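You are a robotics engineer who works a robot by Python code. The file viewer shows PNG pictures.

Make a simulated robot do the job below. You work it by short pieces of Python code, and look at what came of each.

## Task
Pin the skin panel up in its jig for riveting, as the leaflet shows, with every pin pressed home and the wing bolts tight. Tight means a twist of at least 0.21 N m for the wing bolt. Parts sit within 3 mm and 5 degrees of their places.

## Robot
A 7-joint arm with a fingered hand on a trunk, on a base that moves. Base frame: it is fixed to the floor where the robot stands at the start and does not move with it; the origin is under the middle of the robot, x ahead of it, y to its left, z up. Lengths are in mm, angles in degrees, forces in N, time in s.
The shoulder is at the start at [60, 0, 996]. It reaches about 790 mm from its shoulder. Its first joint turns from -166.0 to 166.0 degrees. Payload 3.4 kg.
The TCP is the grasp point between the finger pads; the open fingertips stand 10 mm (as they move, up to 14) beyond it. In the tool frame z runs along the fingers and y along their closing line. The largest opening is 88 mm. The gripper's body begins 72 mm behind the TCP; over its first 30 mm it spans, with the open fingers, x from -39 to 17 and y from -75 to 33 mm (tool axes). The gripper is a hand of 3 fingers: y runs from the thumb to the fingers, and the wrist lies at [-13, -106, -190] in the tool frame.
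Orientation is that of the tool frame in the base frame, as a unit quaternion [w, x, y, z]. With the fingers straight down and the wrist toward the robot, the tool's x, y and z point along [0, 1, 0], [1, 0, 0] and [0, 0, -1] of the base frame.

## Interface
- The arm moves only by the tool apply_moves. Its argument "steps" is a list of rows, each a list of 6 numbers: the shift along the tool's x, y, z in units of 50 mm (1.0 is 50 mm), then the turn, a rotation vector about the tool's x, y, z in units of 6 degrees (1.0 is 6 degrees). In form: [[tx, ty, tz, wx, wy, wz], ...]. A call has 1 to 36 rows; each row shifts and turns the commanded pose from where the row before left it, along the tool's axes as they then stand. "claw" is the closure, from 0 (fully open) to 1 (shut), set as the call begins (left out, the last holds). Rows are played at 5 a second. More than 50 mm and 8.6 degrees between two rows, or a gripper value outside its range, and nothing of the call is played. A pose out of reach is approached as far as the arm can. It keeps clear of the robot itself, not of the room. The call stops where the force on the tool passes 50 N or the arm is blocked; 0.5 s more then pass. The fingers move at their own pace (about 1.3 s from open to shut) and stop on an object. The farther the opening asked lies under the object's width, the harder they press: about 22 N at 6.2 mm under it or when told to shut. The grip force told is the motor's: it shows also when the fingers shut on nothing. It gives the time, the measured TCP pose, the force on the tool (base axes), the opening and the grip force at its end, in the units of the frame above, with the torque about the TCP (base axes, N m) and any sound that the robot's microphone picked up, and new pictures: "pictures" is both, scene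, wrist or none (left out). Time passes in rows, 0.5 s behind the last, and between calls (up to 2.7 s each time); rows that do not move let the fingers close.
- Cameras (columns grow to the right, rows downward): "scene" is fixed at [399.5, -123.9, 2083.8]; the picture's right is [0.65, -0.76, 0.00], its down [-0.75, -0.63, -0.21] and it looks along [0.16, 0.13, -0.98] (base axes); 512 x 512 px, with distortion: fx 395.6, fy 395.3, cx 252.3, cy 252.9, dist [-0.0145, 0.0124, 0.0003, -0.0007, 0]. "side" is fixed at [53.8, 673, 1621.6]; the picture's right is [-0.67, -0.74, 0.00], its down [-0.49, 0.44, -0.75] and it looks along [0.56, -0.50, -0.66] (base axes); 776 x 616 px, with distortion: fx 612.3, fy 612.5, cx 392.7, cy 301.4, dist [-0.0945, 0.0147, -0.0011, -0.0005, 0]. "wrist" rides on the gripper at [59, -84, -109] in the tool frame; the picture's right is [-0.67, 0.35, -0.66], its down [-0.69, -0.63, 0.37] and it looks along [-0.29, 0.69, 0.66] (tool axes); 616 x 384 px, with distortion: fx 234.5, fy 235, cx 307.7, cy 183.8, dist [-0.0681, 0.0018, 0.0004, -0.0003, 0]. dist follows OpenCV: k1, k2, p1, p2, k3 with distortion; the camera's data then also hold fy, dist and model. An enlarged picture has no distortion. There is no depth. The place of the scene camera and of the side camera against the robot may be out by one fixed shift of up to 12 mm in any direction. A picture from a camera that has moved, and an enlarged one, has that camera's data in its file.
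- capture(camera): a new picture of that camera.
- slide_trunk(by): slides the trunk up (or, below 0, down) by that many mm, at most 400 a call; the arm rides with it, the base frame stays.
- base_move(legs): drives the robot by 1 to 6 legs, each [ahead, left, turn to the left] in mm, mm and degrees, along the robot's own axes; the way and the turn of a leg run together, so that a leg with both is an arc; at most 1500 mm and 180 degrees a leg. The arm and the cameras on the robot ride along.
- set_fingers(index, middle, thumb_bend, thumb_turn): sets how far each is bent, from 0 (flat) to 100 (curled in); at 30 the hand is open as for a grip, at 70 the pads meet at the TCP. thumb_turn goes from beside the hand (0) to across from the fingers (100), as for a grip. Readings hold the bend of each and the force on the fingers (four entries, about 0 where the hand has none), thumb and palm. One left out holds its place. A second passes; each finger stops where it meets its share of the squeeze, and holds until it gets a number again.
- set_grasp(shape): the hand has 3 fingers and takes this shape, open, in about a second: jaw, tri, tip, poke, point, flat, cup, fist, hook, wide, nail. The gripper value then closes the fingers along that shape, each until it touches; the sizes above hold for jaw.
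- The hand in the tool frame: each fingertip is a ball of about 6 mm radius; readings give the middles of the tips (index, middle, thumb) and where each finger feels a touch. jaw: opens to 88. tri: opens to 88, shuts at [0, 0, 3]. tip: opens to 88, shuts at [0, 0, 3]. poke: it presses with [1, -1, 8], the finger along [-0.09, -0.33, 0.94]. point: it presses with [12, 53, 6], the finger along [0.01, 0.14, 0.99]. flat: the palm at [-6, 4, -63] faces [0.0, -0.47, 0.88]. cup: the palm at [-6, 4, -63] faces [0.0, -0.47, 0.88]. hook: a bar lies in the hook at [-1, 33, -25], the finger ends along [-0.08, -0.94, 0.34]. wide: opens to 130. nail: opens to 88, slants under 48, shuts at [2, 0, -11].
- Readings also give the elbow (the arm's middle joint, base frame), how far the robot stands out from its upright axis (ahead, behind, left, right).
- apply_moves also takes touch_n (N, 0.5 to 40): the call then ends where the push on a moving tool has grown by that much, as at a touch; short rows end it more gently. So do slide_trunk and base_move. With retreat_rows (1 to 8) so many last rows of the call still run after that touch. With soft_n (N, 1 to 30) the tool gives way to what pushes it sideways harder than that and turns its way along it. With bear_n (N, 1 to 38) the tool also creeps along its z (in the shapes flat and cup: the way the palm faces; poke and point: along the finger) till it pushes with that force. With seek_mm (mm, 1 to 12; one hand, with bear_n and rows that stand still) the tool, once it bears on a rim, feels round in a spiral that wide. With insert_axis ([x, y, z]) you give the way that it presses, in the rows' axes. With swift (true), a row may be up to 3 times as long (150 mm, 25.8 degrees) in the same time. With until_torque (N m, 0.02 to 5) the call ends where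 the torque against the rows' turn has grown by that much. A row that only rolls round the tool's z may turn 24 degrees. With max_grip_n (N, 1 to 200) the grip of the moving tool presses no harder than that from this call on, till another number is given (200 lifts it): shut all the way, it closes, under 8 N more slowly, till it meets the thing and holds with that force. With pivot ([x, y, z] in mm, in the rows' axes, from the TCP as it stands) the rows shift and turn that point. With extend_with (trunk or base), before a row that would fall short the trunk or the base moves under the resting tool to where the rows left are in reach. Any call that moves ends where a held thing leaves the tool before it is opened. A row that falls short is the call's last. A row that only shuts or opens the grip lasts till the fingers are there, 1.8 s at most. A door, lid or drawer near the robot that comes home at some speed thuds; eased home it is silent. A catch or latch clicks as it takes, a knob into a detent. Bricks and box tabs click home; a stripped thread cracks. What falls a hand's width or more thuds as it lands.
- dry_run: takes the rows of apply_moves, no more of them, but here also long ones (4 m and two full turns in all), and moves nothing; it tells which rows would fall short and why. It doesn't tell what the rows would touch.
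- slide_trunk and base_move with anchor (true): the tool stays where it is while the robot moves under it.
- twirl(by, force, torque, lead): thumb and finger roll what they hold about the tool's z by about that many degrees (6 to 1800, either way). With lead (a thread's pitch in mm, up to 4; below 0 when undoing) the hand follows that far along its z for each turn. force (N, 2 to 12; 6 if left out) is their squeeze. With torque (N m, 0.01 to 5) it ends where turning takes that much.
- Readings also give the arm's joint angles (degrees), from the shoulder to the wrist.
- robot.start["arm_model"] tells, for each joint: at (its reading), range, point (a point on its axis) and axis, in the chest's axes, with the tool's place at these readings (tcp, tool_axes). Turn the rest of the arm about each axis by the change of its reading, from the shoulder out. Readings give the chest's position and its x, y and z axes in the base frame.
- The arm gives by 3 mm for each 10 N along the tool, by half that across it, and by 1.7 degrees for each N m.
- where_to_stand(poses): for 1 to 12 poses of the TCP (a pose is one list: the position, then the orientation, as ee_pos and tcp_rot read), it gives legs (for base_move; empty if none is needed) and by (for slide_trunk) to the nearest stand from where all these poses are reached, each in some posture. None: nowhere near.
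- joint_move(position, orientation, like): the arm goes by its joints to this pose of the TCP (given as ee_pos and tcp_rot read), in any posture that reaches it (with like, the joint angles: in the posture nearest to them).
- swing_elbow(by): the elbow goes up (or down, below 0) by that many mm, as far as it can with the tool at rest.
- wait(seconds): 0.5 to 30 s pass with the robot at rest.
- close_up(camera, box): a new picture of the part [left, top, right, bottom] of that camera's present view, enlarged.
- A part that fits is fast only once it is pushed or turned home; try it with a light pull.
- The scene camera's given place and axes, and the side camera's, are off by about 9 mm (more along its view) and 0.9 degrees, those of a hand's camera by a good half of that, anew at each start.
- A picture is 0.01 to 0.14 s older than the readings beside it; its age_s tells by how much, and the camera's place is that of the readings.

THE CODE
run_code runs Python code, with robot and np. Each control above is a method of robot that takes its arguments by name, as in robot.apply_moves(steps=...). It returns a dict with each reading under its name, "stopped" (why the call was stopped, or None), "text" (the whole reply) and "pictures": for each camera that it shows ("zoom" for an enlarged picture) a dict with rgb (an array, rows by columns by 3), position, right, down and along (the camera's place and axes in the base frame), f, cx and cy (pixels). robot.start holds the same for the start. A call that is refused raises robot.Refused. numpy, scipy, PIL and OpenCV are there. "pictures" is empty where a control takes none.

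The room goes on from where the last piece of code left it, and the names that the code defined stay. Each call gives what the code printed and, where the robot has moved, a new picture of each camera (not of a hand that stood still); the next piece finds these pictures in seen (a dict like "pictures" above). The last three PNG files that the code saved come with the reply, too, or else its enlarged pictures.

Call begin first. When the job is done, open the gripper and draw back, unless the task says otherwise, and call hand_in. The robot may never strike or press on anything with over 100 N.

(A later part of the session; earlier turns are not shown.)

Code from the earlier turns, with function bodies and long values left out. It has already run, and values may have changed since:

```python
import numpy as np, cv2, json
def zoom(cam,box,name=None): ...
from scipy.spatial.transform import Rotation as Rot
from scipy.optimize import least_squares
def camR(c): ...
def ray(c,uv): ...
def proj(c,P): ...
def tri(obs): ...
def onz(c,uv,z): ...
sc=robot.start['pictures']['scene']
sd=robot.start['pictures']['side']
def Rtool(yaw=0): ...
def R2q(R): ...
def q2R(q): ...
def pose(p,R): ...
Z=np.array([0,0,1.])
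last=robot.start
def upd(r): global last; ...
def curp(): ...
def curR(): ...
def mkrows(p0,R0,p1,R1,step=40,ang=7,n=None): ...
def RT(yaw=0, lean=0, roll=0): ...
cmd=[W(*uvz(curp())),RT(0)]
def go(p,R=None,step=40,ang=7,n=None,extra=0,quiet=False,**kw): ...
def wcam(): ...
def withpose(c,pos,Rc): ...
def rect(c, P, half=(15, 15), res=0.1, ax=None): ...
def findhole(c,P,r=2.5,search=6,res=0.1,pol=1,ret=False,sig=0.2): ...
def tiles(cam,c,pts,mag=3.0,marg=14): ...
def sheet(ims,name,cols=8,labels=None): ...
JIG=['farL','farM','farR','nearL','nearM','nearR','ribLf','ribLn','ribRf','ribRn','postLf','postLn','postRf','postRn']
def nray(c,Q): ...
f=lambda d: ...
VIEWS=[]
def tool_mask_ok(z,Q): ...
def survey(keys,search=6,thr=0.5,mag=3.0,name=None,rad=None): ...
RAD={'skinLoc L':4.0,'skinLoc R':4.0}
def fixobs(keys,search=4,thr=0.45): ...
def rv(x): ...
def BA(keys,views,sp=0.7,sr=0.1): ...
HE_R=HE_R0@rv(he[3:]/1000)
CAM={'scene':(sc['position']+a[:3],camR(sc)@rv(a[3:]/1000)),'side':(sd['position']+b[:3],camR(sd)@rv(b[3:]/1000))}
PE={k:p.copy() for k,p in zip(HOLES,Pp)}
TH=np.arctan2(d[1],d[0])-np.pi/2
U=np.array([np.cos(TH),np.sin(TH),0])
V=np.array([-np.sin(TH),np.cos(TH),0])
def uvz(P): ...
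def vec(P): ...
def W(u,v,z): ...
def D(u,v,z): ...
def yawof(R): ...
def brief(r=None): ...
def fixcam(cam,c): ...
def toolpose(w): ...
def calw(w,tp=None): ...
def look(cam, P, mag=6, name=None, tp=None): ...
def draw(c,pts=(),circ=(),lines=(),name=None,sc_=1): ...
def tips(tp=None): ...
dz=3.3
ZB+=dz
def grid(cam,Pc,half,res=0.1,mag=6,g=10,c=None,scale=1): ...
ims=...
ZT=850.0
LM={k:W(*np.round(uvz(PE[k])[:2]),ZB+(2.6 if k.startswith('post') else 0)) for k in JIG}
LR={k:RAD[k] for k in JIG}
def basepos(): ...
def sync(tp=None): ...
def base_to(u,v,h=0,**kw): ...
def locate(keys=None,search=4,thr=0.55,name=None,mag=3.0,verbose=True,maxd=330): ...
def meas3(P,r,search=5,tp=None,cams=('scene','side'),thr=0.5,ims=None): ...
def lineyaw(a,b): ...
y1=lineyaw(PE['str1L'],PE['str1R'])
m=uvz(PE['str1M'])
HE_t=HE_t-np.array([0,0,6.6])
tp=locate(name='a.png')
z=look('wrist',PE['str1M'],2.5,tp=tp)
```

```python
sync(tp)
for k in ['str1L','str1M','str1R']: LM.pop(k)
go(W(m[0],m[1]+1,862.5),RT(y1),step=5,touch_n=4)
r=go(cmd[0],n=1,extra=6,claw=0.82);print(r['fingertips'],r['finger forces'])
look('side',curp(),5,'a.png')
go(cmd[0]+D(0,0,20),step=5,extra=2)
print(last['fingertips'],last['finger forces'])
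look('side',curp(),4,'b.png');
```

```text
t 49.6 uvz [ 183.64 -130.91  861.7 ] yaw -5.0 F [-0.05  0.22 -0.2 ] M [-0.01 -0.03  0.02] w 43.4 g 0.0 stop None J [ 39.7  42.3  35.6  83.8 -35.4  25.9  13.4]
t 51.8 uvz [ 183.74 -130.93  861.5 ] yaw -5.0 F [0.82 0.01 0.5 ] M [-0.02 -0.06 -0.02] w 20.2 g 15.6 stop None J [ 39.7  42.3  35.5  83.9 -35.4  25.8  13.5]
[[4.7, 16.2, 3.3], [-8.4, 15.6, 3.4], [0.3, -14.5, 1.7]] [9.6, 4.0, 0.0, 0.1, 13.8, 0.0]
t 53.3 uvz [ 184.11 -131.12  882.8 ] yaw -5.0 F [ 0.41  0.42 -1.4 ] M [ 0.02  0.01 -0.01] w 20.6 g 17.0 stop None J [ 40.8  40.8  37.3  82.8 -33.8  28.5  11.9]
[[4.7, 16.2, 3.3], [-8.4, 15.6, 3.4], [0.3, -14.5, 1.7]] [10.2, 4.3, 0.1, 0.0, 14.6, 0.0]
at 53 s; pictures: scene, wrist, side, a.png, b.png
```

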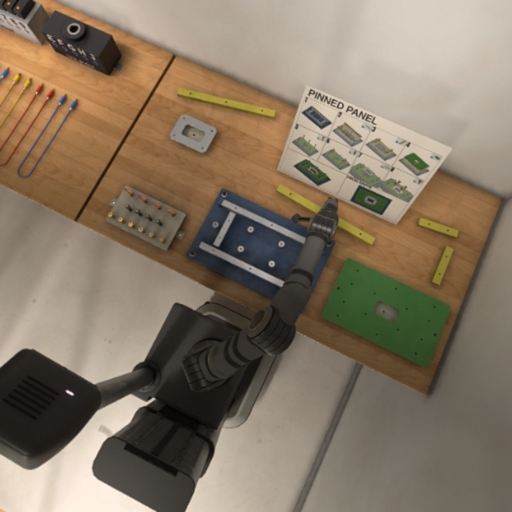

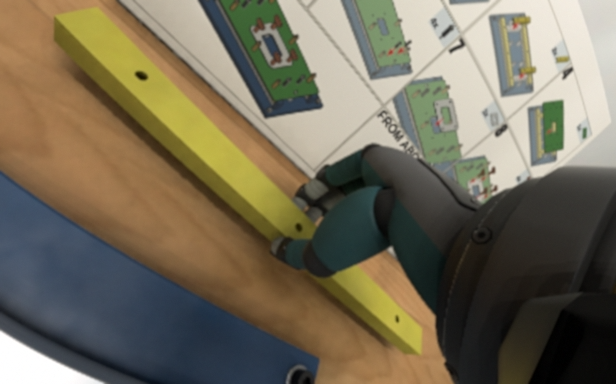

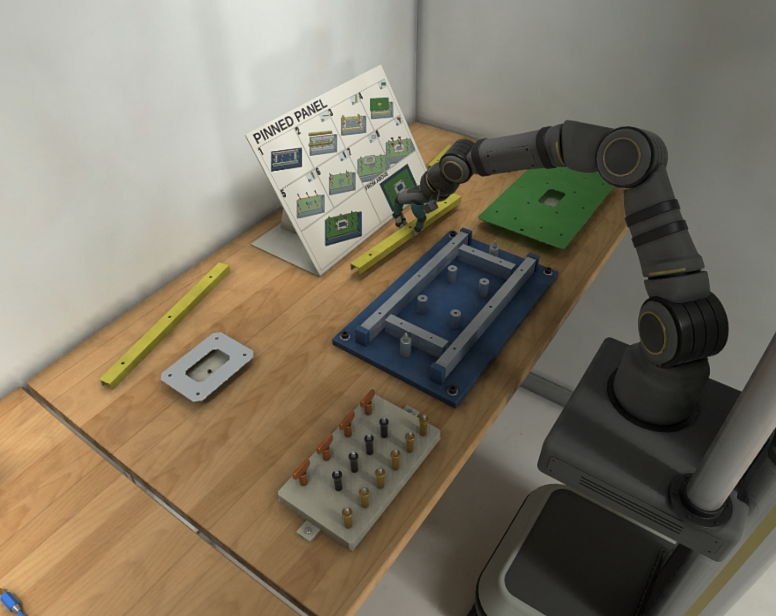

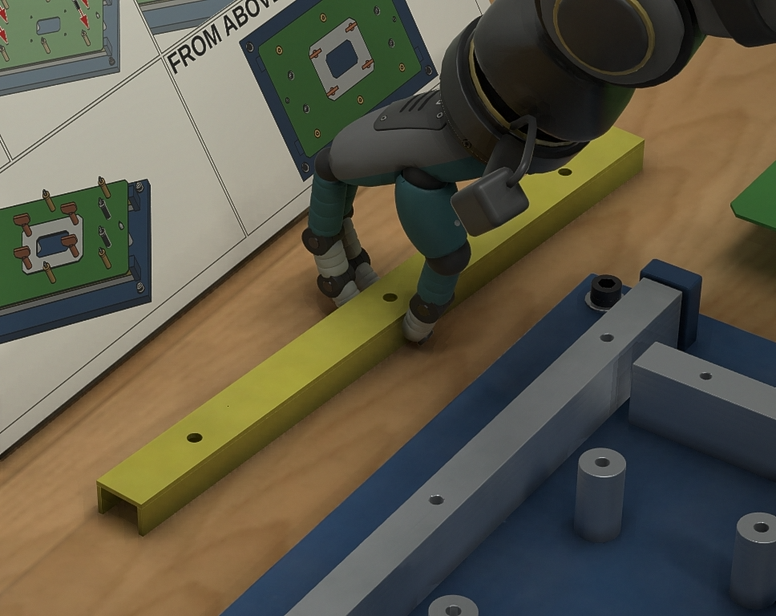

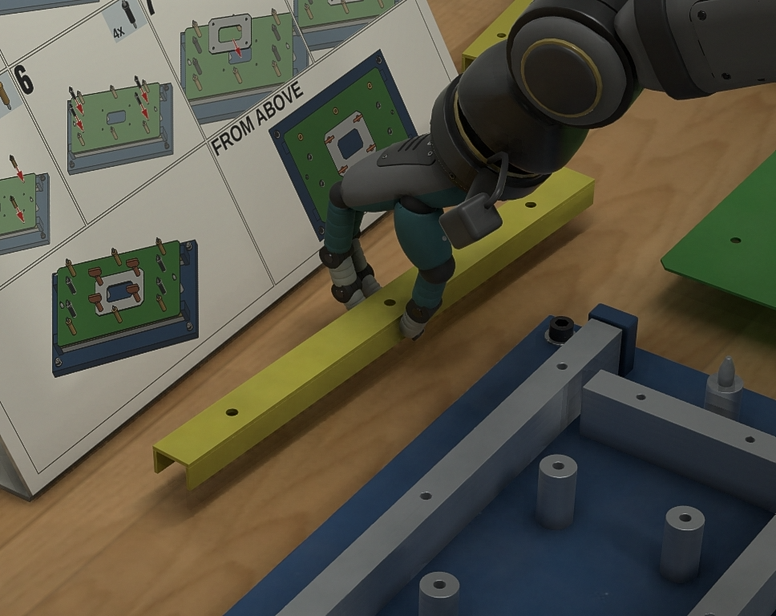

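```python
go(cmd[0]+D(0,0,50),step=15)
go(W(75,1,935),RT(0),step=20,ang=2)
go(W(75,1,920),RT(0),step=10,extra=3)
def held(ptsguess,r=3.0,search=7,cams=('scene','side'),name='a.png'):
    ims=[];out=[]
    for P in ptsguess:
        Q,e,s=meas3(P,r,search,cams=cams,ims=ims);print('  ',uvz(Q),e,s);out.append(Q)
    sheet(ims,name);return out
H=held([W(75,125,925),W(75,0,925),W(75,-125,925)])
look('side',W(75,150,905),6,'b.png');look('side',W(75,-150,905),6,'c.png');
```

```text
t 54.7 uvz [ 184.02 -131.92  931.5 ] yaw -5.0 F [ 0.6  -0.96 -1.  ] M [-0.    0.03  0.  ] w 20.6 g 16.8 stop None J [ 43.8  38.4  43.1  78.9 -32.7  36.4  10. ]
t 57.0 uvz [ 74.71   0.57 934.5 ] yaw 0.0 F [-0.37  0.19 -0.8 ] M [-0.01  0.01  0.  ] w 20.6 g 17.0 stop None J [ 49.2   9.2  52.7 114.5 -19.6  23.8  16.6]
t 58.1 uvz [ 75.32   1.87 918.8 ] yaw 0.0 F [ 0.24 -1.6  -2.2 ] M [-0.01  0.02 -0.01] w 20.6 g 17.5 stop None J [ 46.3  10.9  50.  115.7 -23.8  21.6  20.3]
   [ 75.14 125.18 926.87] [0.08, 0.08] [0.94, 1.09]
   [ 75.57   0.01 925.  ] None [0.26, 0.85]
   [  75.39 -124.77  925.  ] None [0.95, 0.39]
at 58 s; pictures: scene, wrist, side, a.png, b.png, c.png
```

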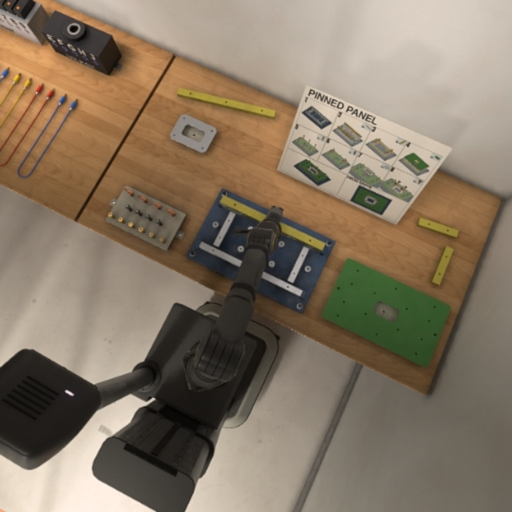

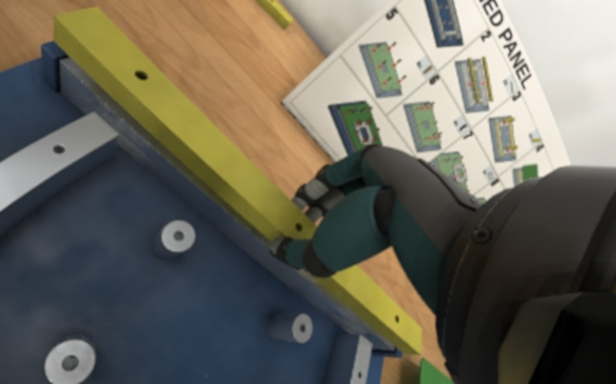

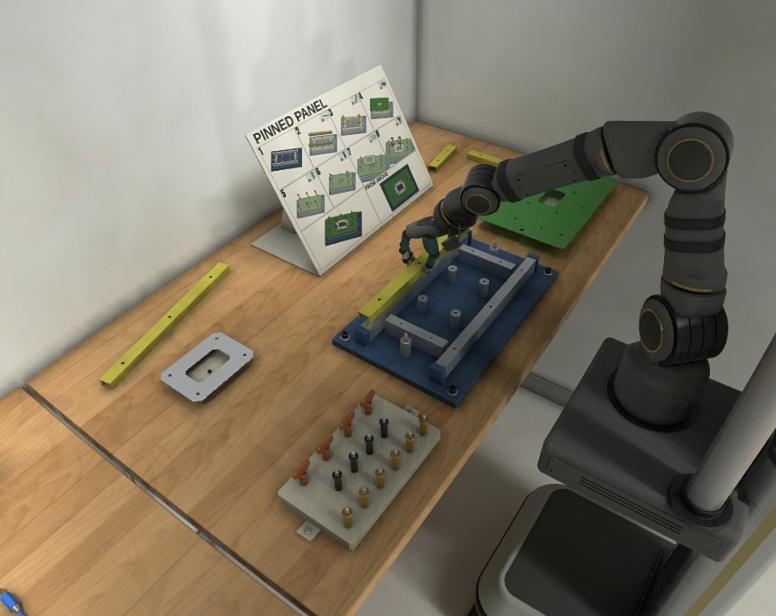

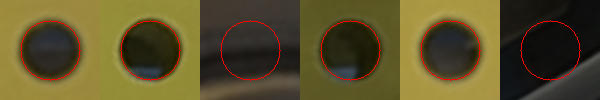

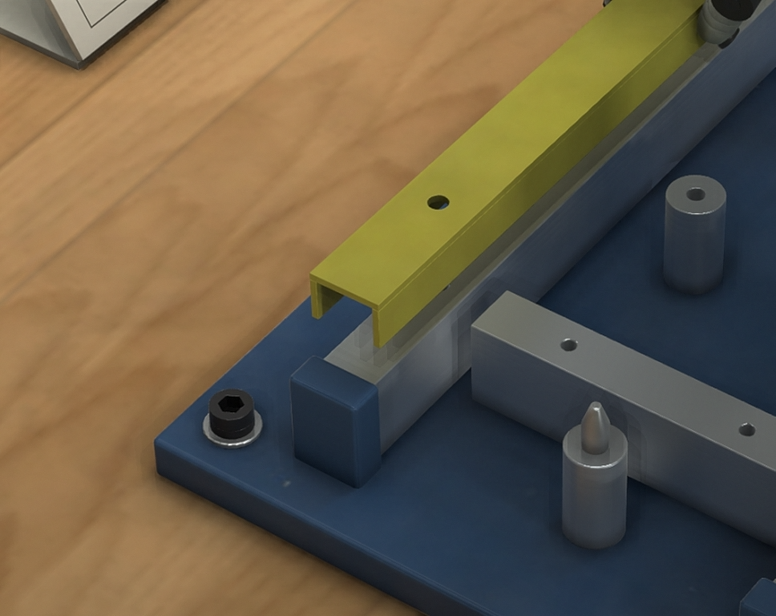

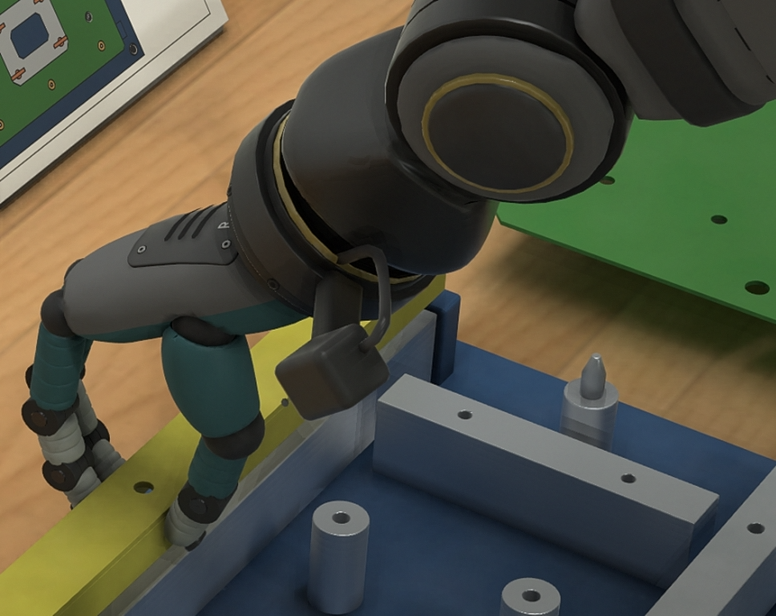

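```python
RJ=np.array([U,V,Z]).T
def partR(yaw=0,ru=0,rv_=0): return RJ@Rot.from_euler('zxy',[yaw,ru,rv_],degrees=True).as_matrix()
def fitpart(model,rads,p0,R0,cams=('scene','side','wrist'),search=4,tp=None,thr=0.55,name='a.png',prior=(5,3),verbose=True):
    model=np.array(model,float);pts={i:p0+R0@m for i,m in enumerate(model)}
    if np.isscalar(rads): rads=[rads]*len(model)
    zs=[]
    for cam in cams:
        if cam=='wrist':
            if tp is None: tp=locate()
            base=calw(robot.start['pictures']['wrist'],tp)
        else: base=fixcam(cam,sc if cam=='scene' else sd)
        for z,ks in tiles(cam,base,pts,mag=3.5 if cam=='wrist' else 6,marg=14 if cam=='wrist' else 8):
            zs.append((cam,withpose(z,base['position'],camR(base)),ks))
    p,R=p0,R0
    for it in range(2):
        ob=[];ims=[];lab=[]
        for cam,z,ks in zs:
            for k in ks:
                Q,s,v=findhole(z,p+R@model[k],r=rads[k],search=search if it==0 else min(search,2.5),ret=True,sig=0.25)
                if s>thr: ob.append((cam,z,k,nray(z,Q)));ims.append(v);lab.append('%s%d %.2f'%(cam,k,s))
        def res(x):
            R=rv(x[3:]/1000)@R0;p=p0+x[:3];out=[]
            for cam,z,k,n in ob:
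                q=(p+R@model[k]-z['position'])@camR(z);out+=list((q[:2]/q[2]-n)*q[2]/0.15)
            return np.array(out+list(x[:3]/prior[0])+list(np.degrees(x[3:]/1000)/prior[1]))
        s=least_squares(res,np.zeros(6),loss='soft_l1')
        p=p0+s.x[:3];R=rv(s.x[3:]/1000)@R0
    if ims and name: sheet(ims,name,10,lab)
    if verbose: print('part n',len(ob),'uvz',uvz(p),'yaw,ru,rv',Rot.from_matrix(RJ.T@R).as_euler('zxy',degrees=True),'maxres mm %.2f'%(0.15*np.abs(s.fun[:-6]).max() if ob else -1))
    return p,R,tp
STR=[(0,125,0),(0,0,0),(0,-125,0)]
def chan(p,R,L=170,w=11.9,h=17):
    e=lambda s:[p+R@np.array(x) for x in [(-w,s*L,-h),(-w,s*L,0),(w,s*L,0),(w,s*L,-h)]]
    a,b=e(1),e(-1)
    return [a,b]+[[x,y] for x,y in zip(a,b)]
p,R,tp=fitpart(STR,3.0,W(75,0,926),partR())
z=look('side',W(75,165,915),8);draw(z,lines=chan(p,R),name='b.png')
z=look('wrist',W(75,160,915),4,tp=tp);draw(z,lines=chan(p,R),name='c.png',sc_=1.5);
```

```text
locate n 3 uvz [ 75.22   0.99 919.73] yaw 0.11 corr [-0.58 -0.42  0.19] [ 0.4   0.17 -0.44] maxres 0.5
part n 7 uvz [ 75.52   0.1  925.08] yaw,ru,rv [ 0.15  0.79 -0.  ] maxres mm 0.12
at 58 s; pictures: a.png, b.png, c.png
```

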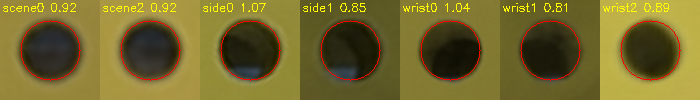

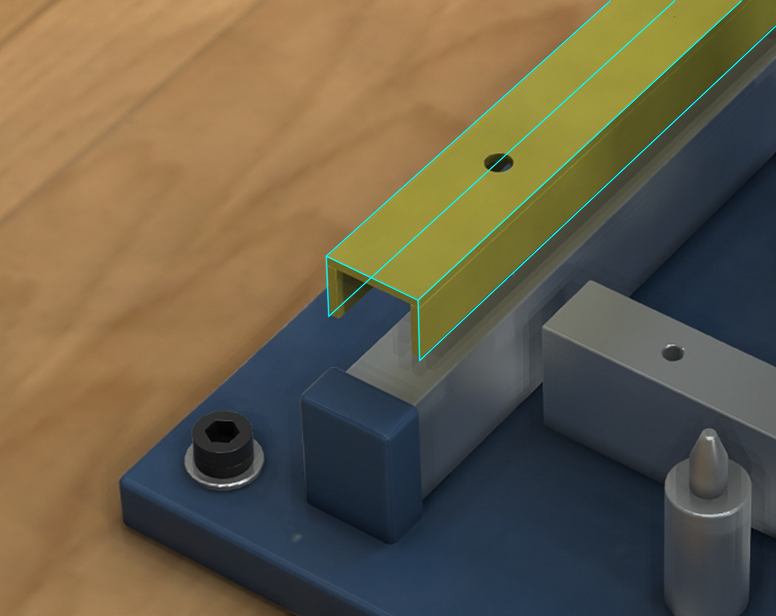

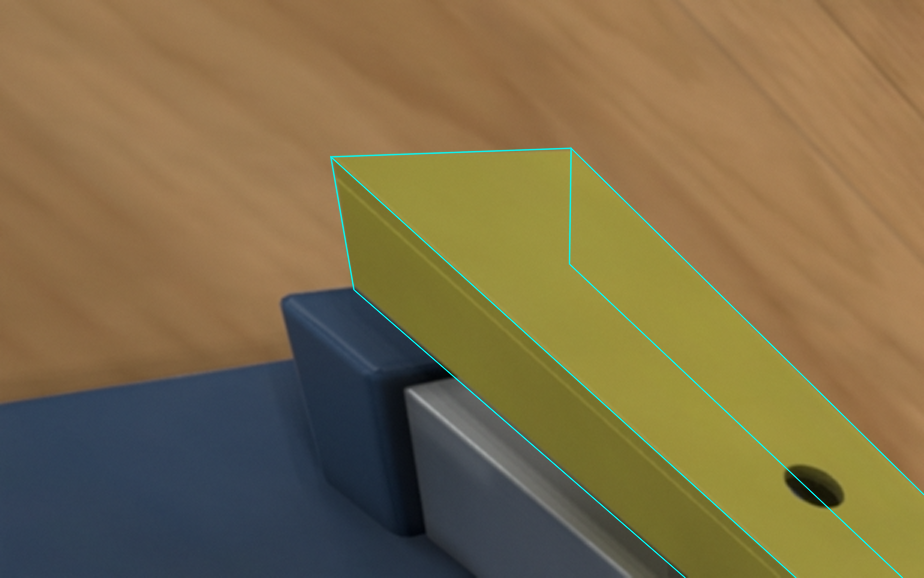

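```python
def movepart(p,R,p1,R1,**kw):
    dR=R1@R.T
    return go(p1+dR@(cmd[0]-p),dR@cmd[1],**kw)
ZS=ZB+2.5
movepart(p,R,W(75,0,ZB+17+4),partR(),step=3,extra=3)
p,R,tp=fitpart(STR,3.0,W(75,0,ZB+21),partR())
```

```text
t 59.4 uvz [ 73.15   1.35 911.5 ] yaw 0.0 F [-0.43 -0.52 -0.8 ] M [-0.03  0.02 -0.01] w 20.6 g 17.1 stop None J [ 43.2  11.3  47.3 116.5 -28.1  20.7  24.2]
locate n 4 uvz [ 74.06   0.73 911.04] yaw 0.09 corr [ 0.48 -0.02 -0.39] [1.14 0.11 0.16] maxres 0.3
part n 7 uvz [ 74.39  -0.01 916.33] yaw,ru,rv [ 0.14 -0.35  0.  ] maxres mm 0.15
at 59 s; pictures: scene, wrist, side, a.png
```

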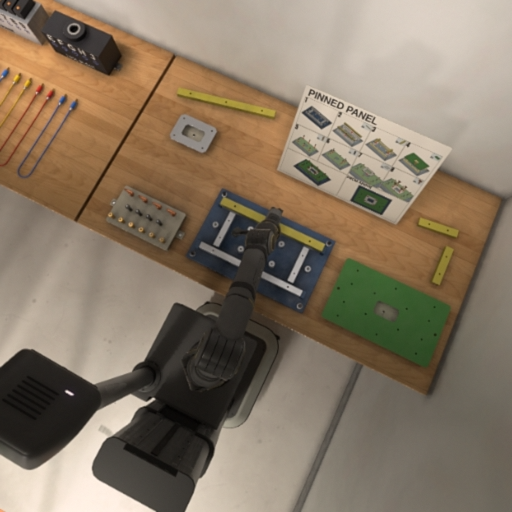

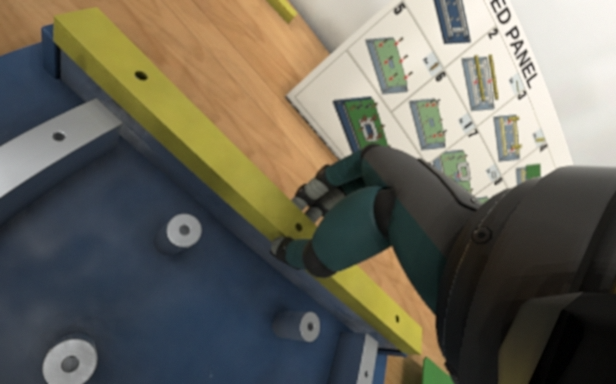

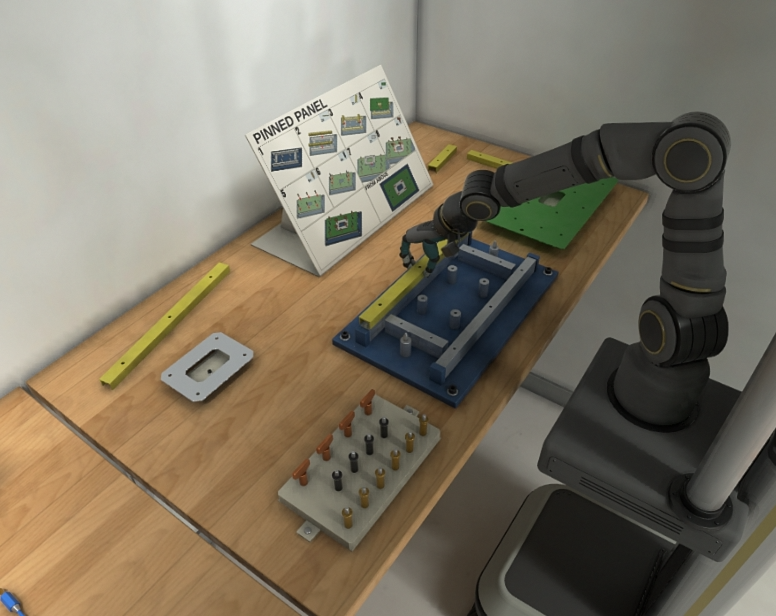

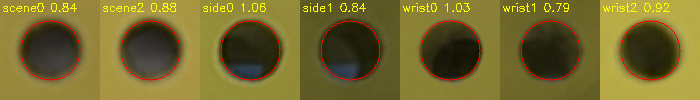

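```python
for i in range(2):
    movepart(p,R,W(75,0,ZB+20),partR(),n=1,extra=3)
    p,R,tp=fitpart(STR,3.0,W(75,0,ZB+20),partR(),cams=('scene','side'))
```

```text
t 60.7 uvz [ 73.95   1.26 911.4 ] yaw -0.1 F [-0.77 -0.64 -1.  ] M [ 0.01 -0.02 -0.03] w 20.6 g 17.0 stop None J [ 42.9  11.6  46.9 116.5 -28.3  20.4  24.8]
part n 4 uvz [ 75.53   0.15 915.51] yaw,ru,rv [-0.19  0.07 -0.  ] maxres mm 0.05
t 61.5 uvz [ 73.85   1.29 911.5 ] yaw -0.1 F [-0.38 -0.73 -2.  ] M [0.   0.01 0.  ] w 20.6 g 17.4 stop None J [ 42.9  11.5  47.  116.5 -28.2  20.4  24.8]
part n 4 uvz [ 75.32   0.3  915.7 ] yaw,ru,rv [-0.2   0.09 -0.  ] maxres mm 0.05
at 62 s; pictures: scene, wrist, side, a.png
```

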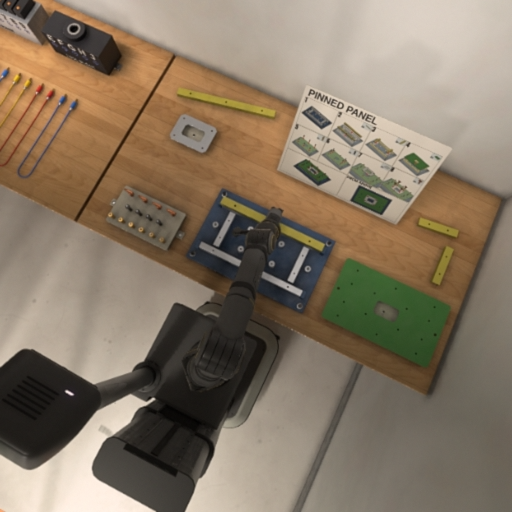

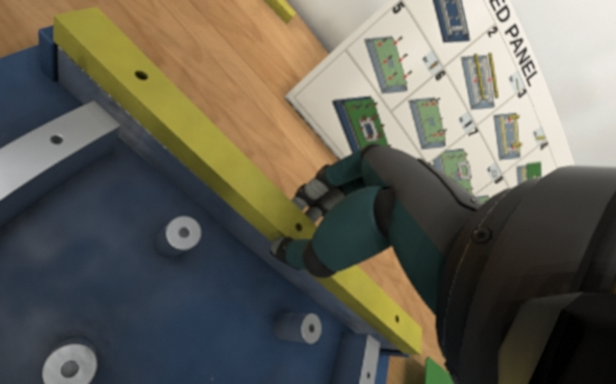

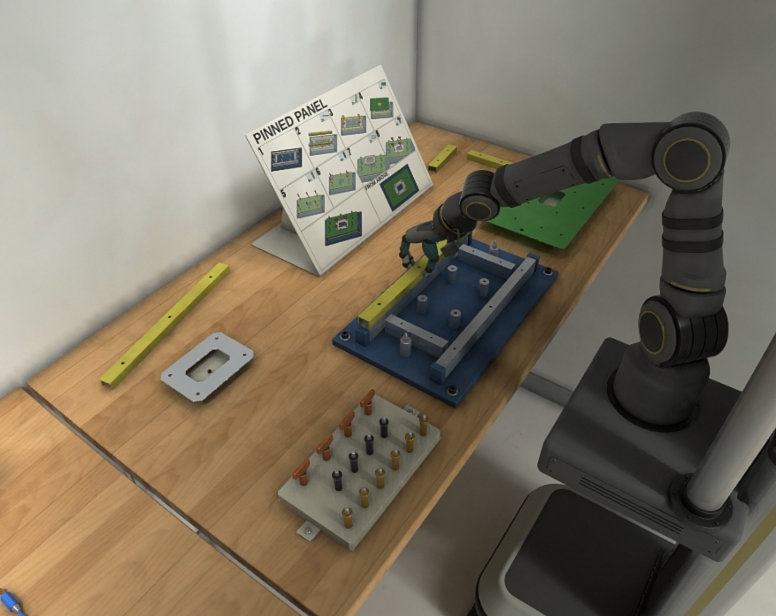

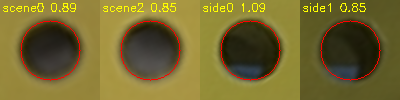

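```python
def stay(n=3,**kw): return go(cmd[0],n=1,extra=n-1,**kw)
c0=cmd[0].copy();cR0=cmd[1].copy()
r=go(cmd[0]-D(0,0,19),step=1,touch_n=3)
dzz=uvz(curp())[2]-911.5
p,R,tp=fitpart(STR,3.0,W(75,0,915.7+dzz),partR(),cams=('scene','side'))
look('side',W(75,150,900),8,'b.png');
```

```text
t 66.2 uvz [ 74.42   0.23 893.7 ] yaw -0.1 F [-0.13  0.75 -0.8 ] M [ 0.02 -0.    0.03] w 20.9 g 17.7 stop stopped in row 19: the force on the tool changed by as much as was asked; the commanded pose now lies on the row's line, as far along as the tool got J [ 38.9  13.3  42.7 117.8 -33.5  17.6  29.6]
part n 4 uvz [ 74.99  -0.33 897.86] yaw,ru,rv [ 0.01 -0.08 -0.  ] maxres mm 0.11
at 66 s; pictures: scene, wrist, side, a.png, b.png
```

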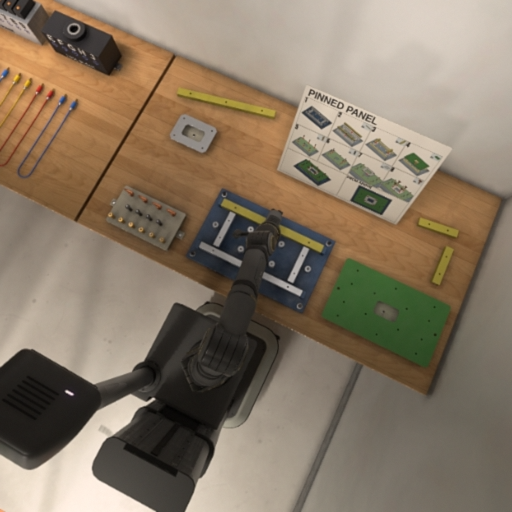

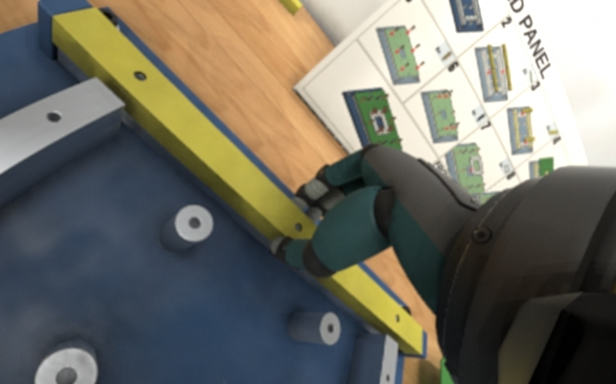

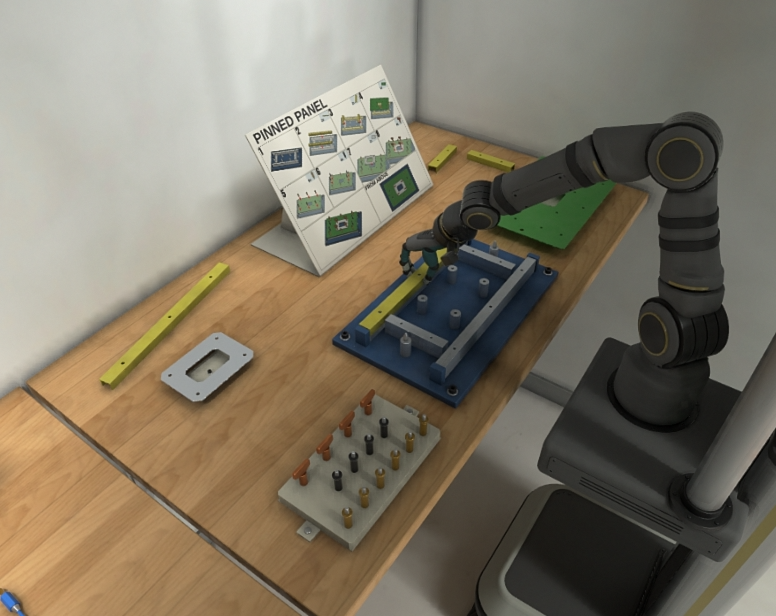

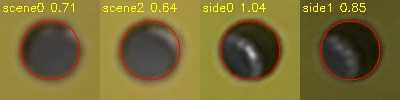

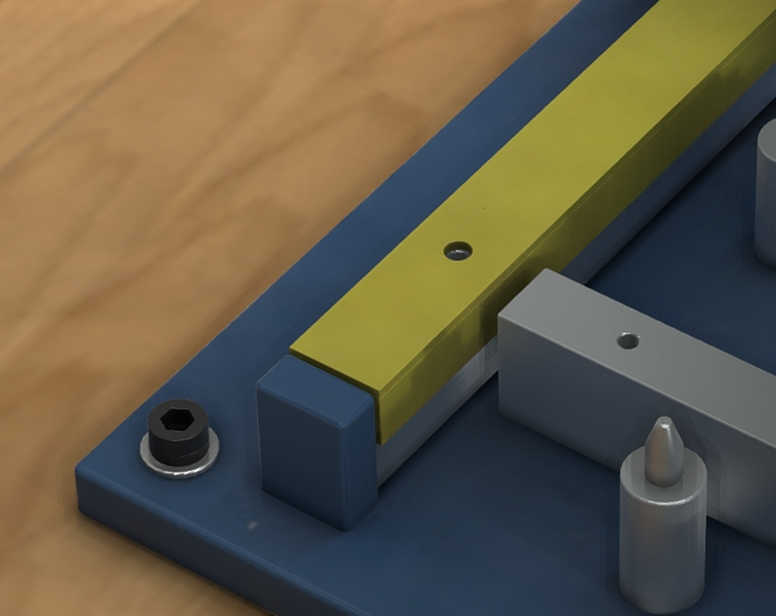

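```python
go(cmd[0],n=1,extra=4,claw=0.55)
go(cmd[0]+D(0,0,40),step=10)
go(W(-60,60,1030),RT(0))
p,R,_=fitpart(STR,3.0,W(75,0,ZS),partR(),cams=('scene','side'))
ims=[grid('scene',W(-190,0,ZT),(100,100),0.4,mag=4,g=20),grid('side',W(-190,150,ZT),(100,100),0.4,mag=3,g=20)]
sheet(ims,'b.png',2)
print(basepos(),last['chest position'])
za=look('scene',W(-300,0,830),3,'c.png');zb=look('side',W(-300,0,800),2.5,'a.png')
```

```text
t 68.4 uvz [ 74.2    0.59 893.5 ] yaw -0.3 F [-0.72  0.89  0.3 ] M [0.01 0.02 0.  ] w 39.2 g 0.1 stop None J [ 38.7  13.2  42.6 117.9 -33.8  17.6  30. ]
t 69.8 uvz [ 74.7    0.98 933.2 ] yaw -0.1 F [ 0.29  0.34 -0.3 ] M [ 0.01 -0.04  0.02] w 39.2 g 0.1 stop None J [ 46.4   9.   50.2 114.7 -21.   23.6  18.4]
t 71.8 uvz [ -61.12   60.81 1028.2 ] yaw 0.1 F [ 0.07 -0.12  0.5 ] M [-0.04  0.02 -0.01] w 39.3 g 0.0 stop None J [ 26.3 -34.3  30.4 128.5  18.6  45.2  -3.2]
part n 5 uvz [ 74.83  -0.42 897.77] yaw,ru,rv [ 0.03 -0.1  -0.  ] maxres mm 0.08
(np.float64(-433.8230469703637), np.float64(-17.67625401590422), np.float64(0.8871121339316694)) [187.6, -88.4, 995.6]
at 72 s; pictures: scene, wrist, side, b.png, c.png, a.png
```

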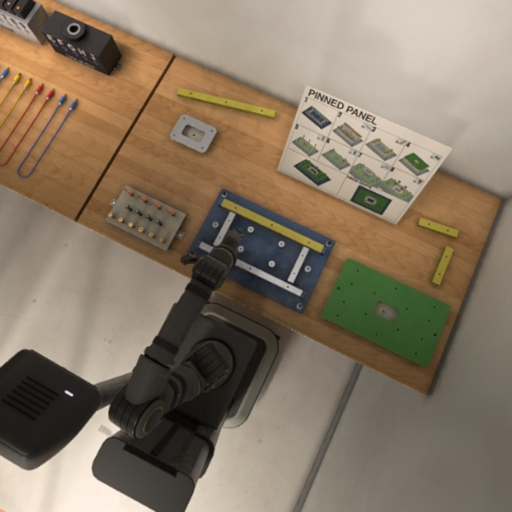

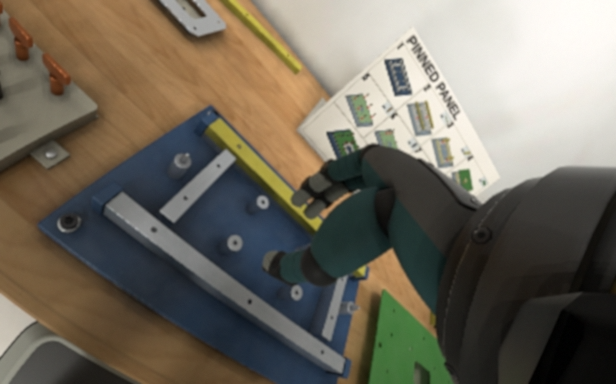

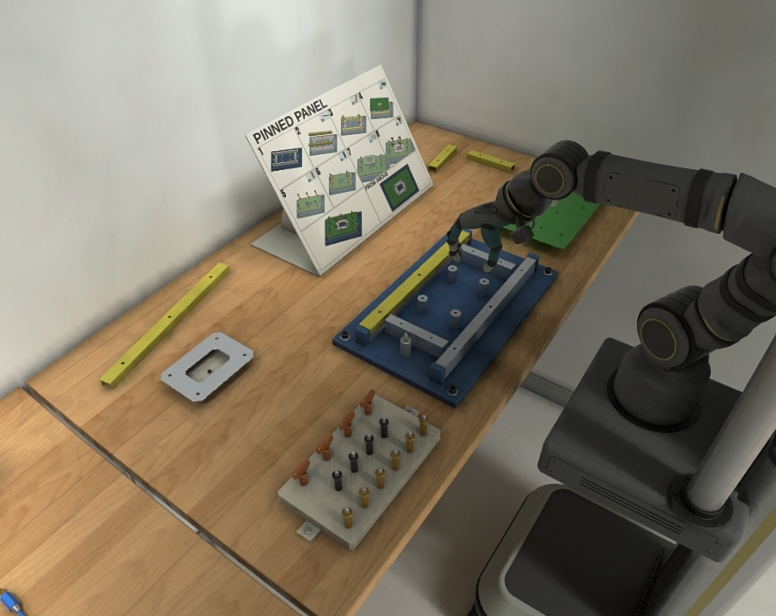

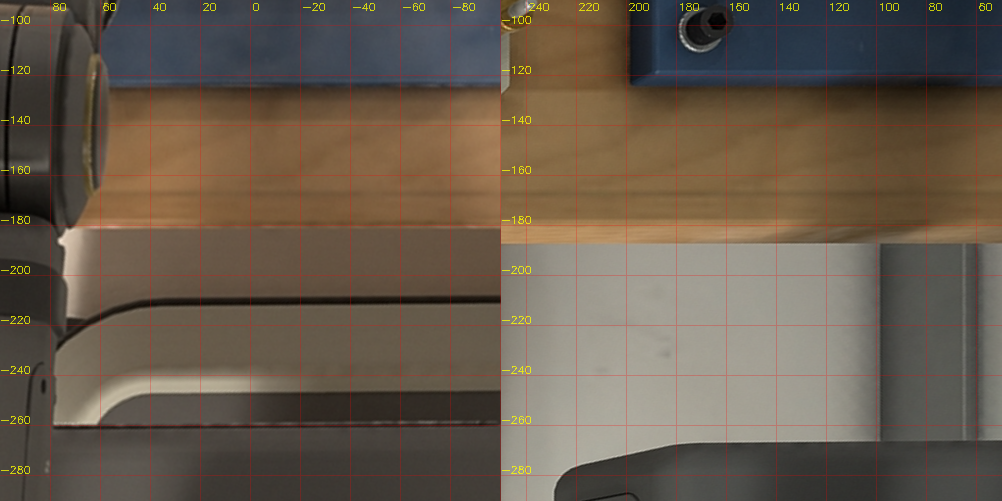

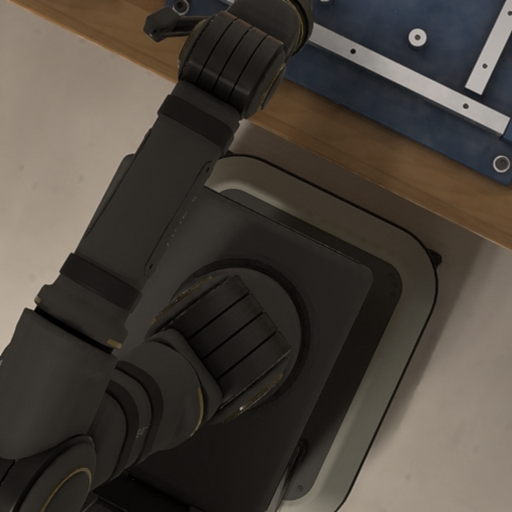

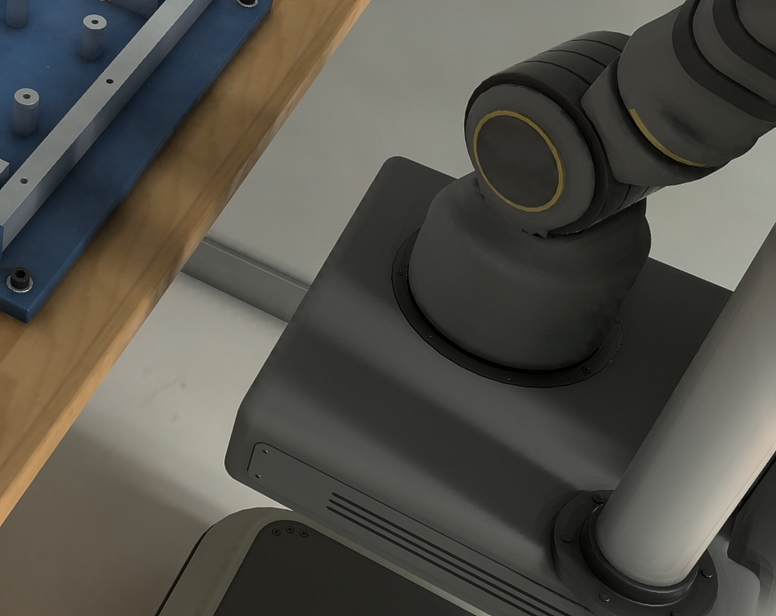

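```python
r=upd(robot.base_move(legs=[[0,0,-0.9]]));print(basepos())
base_to(-410,280)
base_to(-379,280)
r=upd(robot.slide_trunk(by=20));sync();brief()
y2=lineyaw(PE['str2L'],PE['str2R']);m=uvz(PE['str2M']);print(y2,m)
def dry(p,R):
    rows=mkrows(cmd[0],cmd[1],np.array(p,float),R)
    r=robot.dry_run(steps=rows);return r['text']
for lean in (0,10,14,17,20,23): print(lean,dry(W(m[0],m[1],863),RT(y2,lean)))
```

```text
(np.float64(-435.6135011608696), np.float64(-21.36465120054957), np.float64(-0.31288786606832986))
base [-412.   283.3   -0.4] None
base [-375.6  281.5   -0.2] None
t 76.9 uvz [  -0.33  356.03 1048.3 ] yaw -0.9 F [ 0.07 -0.12  0.9 ] M [ 0.   -0.04 -0.03] w 39.3 g 0.1 stop None J [ 26.3 -34.2  30.4 128.2  18.4  45.5  -3.1]
11.336523445321816 [401.69 326.18 866.26]
0 would fall short: row 11, 12 (row 11: the arm is stretched; short by 12.0 mm and 0.0 degrees; no clear posture reaches the last pose from here; it does with the base 100.0 mm ahead and 0.0 to the left; with extend_with the robot looks for a place from which the rows are in reach)
fingertips at the last pose, as now bent (base frame): [[946.0, 455.0, 858.0], [952.0, 442.0, 858.0], [902.0, 429.0, 859.0]]
10 would fall short: row 12 (row 12: the arm is stretched; short by 13.0 mm and 0.0 degrees; no clear posture reaches the last pose from here; it does with the base 100.0 mm ahead and 0.0 to the left; it does with the tool turned by [12.0, -27.0, 0.0] degrees about the base axes; with extend_with the robot looks for a place from which the rows are in reach)
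fingertips at the last pose, as now bent (base frame): [[946.0, 454.0, 863.0], [952.0, 442.0, 863.0], [903.0, 429.0, 855.0]]
14 every row is in reach
fingertips at the last pose, as now bent (base frame): [[946.0, 455.0, 864.0], [952.0, 442.0, 864.0], [903.0, 429.0, 853.0]]
17 every row is in reach
fingertips at the last pose, as now bent (base frame): [[946.0, 455.0, 865.0], [952.0, 442.0, 865.0], [903.0, 430.0, 852.0]]
20 every row is in reach
fingertips at the last pose, as now bent (base frame): [[946.0, 454.0, 867.0], [952.0, 442.0, 867.0], [904.0, 430.0, 850.0]]
23 every row is in reach
fingertips at the last pose, as now bent (base frame): [[946.0, 454.0, 868.0], [951.0, 442.0, 868.0], [905.0, 430.0, 849.0]]
at 77 s; pictures: scene, wrist, side
```

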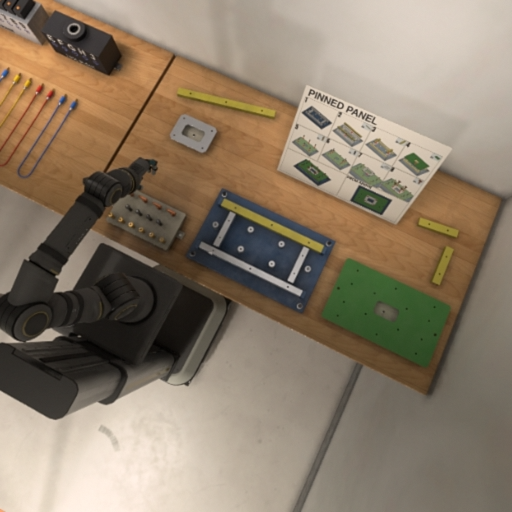

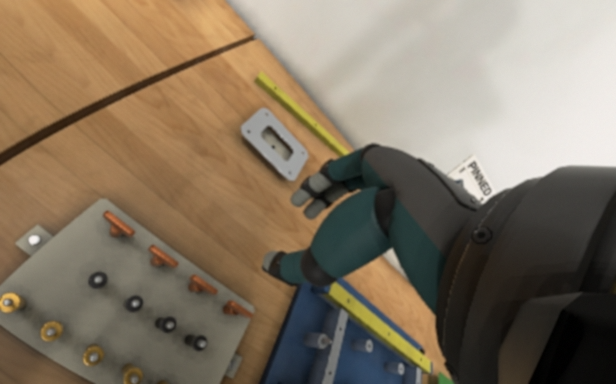

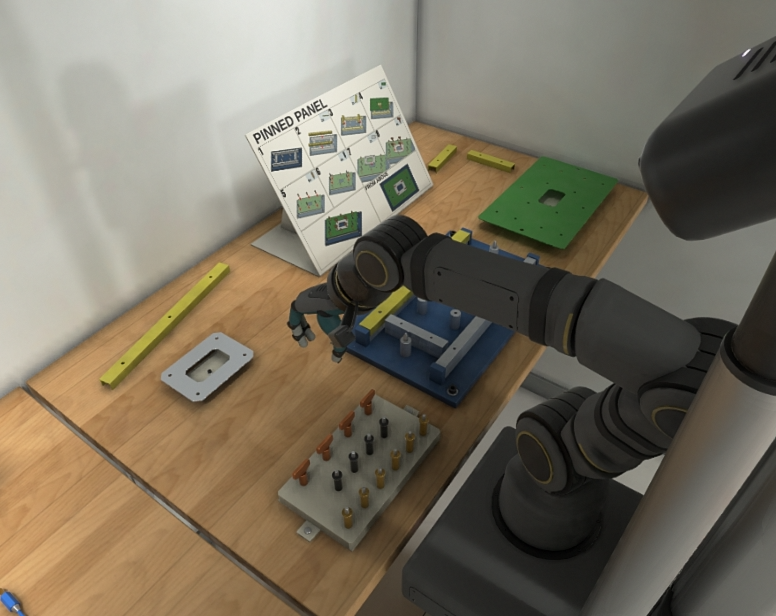

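```python
go(W(200,326,980),RT(y2,14),claw=0.62)
go(W(m[0]-10,m[1]-2,900),RT(y2,14),step=25,extra=3)
for k in ['str2L','str2M','str2R','dbLf','dbLn','dbRf','dbRn']: LM[k]=PE[k];LR[k]=RAD[k]
tp=locate(name='a.png');sync(tp)
go(W(m[0],m[1],885),RT(y2,14),step=8,extra=3)
tp=locate(name='a.png');print([uvz(t) for t in tips(tp)])
z=look('side',tp[0]);draw(z,circ=[(t,6) for t in tips(tp)],name='b.png');
```

```text
t 78.8 uvz [199.75 324.46 979.1 ] yaw 11.4 F [ 0.17 -0.14  1.3 ] M [ 0.02 -0.01  0.  ] w 34.3 g 0.2 stop None J [ 30.1  14.   34.3 108.   10.3  10.3 -21.5]
t 82.1 uvz [391.54 324.53 898.1 ] yaw 11.4 F [ 0.29 -0.07  0.  ] M [-0.01  0.    0.01] w 34.3 g 0.2 stop None J [  4.1  67.8  15.1  33.8  -1.8  29.1 -15.5]
locate n 3 uvz [392.24 324.94 897.49] yaw 11.49 corr [ 0.6   0.18 -1.34] [ 0.24  0.07 -0.14] maxres 0.2
t 83.4 uvz [401.51 324.96 885.1 ] yaw 11.0 F [-0.84 -0.52 -0.2 ] M [ 0.   -0.03  0.03] w 34.3 g 0.0 stop None J [  1.6  77.5  14.5  18.   -2.2  35.  -15.2]
locate n 3 uvz [401.63 325.1  884.79] yaw 10.99 corr [ 0.34 -0.11 -0.62] [-0.86 -0.4  -0.57] maxres 0.4
[array([422.14, 334.29, 887.56]), array([426.22, 320.82, 886.73]), array([379.74, 320.96, 877.  ])]
at 83 s; pictures: scene, wrist, side, a.png, b.png
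```

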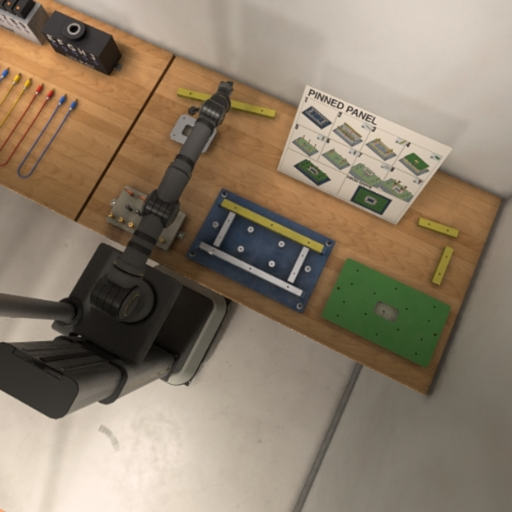

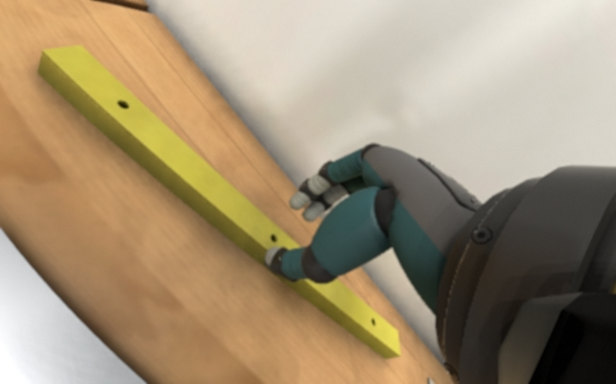

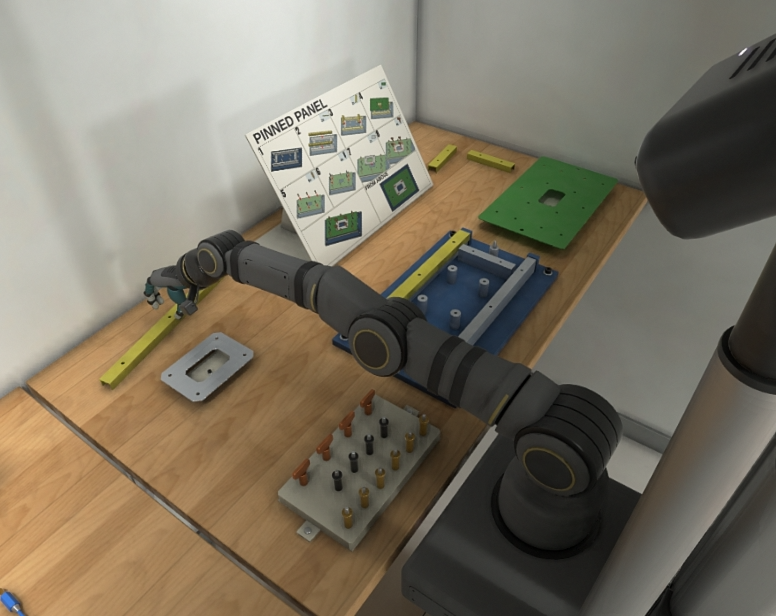

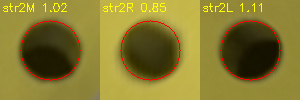

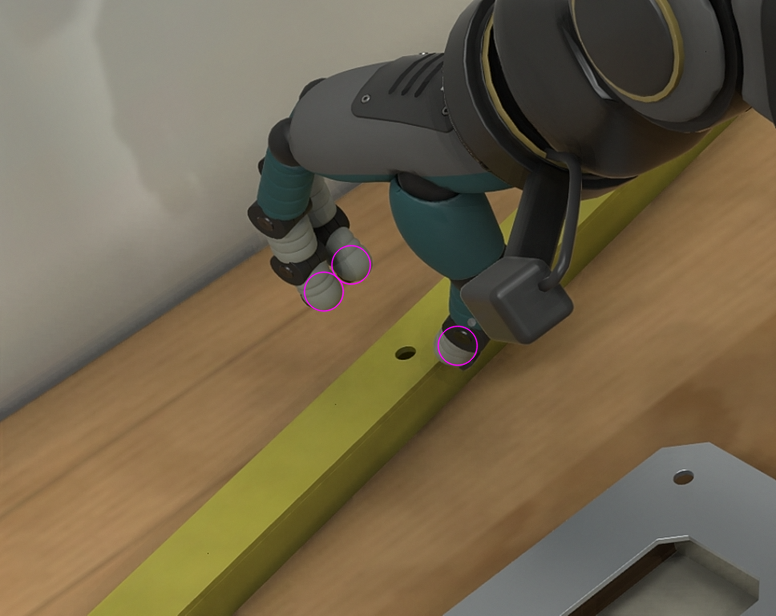

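```python
sync(tp)
go(W(m[0],m[1],866),RT(y2,14),step=3,touch_n=3)
stay(5,claw=0.70)
go(cmd[0]-D(0,0,2.2),step=1,touch_n=3)
stay(5,claw=0.77);print(last['fingertips'],last['finger forces'])
look('side',curp(),6,'a.png')
go(W(m[0]-15,m[1],863.8),RT(y2-2,12),step=3,touch_n=5)
look('side',curp(),6,'b.png');
```

```text
t 85.5 uvz [401.7  326.66 867.2 ] yaw 11.6 F [0.  0.  0.3] M [-0.04 -0.02  0.01] w 34.3 g 0.1 stop None J [  1.4  78.3  13.2  18.9  -0.3  33.1 -16.7]
t 87.3 uvz [403.8  325.55 866.9 ] yaw 11.6 F [ 1.19 -0.18  1.  ] M [ 0.01  0.01 -0.01] w 24.5 g 0.7 stop None J [  1.5  78.3  13.4  19.1  -0.4  33.  -16.8]
t 88.4 uvz [402.25 325.51 865.9 ] yaw 11.6 F [ 0.07 -0.12  0.  ] M [-0.03 -0.01 -0.04] w 24.2 g 0.7 stop None J [  1.6  78.2  13.4  19.6  -0.4  32.6 -16.8]
t 90.3 uvz [402.27 325.6  865.7 ] yaw 11.6 F [0.74 0.54 0.6 ] M [-0.01  0.01 -0.03] w 22.6 g 4.4 stop None J [  1.5  78.2  13.4  19.5  -0.4  32.6 -16.7]
[[4.8, 15.5, 2.3], [-8.7, 17.3, 3.2], [0.2, -17.6, 2.2]] [2.1, 0.9, 0.1, 0.0, 2.4, 0.1]
t 92.0 uvz [386.21 324.55 864.  ] yaw 9.6 F [-0.08  0.53  0.4 ] M [0.   0.01 0.03] w 21.7 g 4.7 stop None J [  2.   68.4  10.3  36.6  -1.2  26.8 -11.8]
at 92 s; pictures: scene, wrist, side, a.png, b.png
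```

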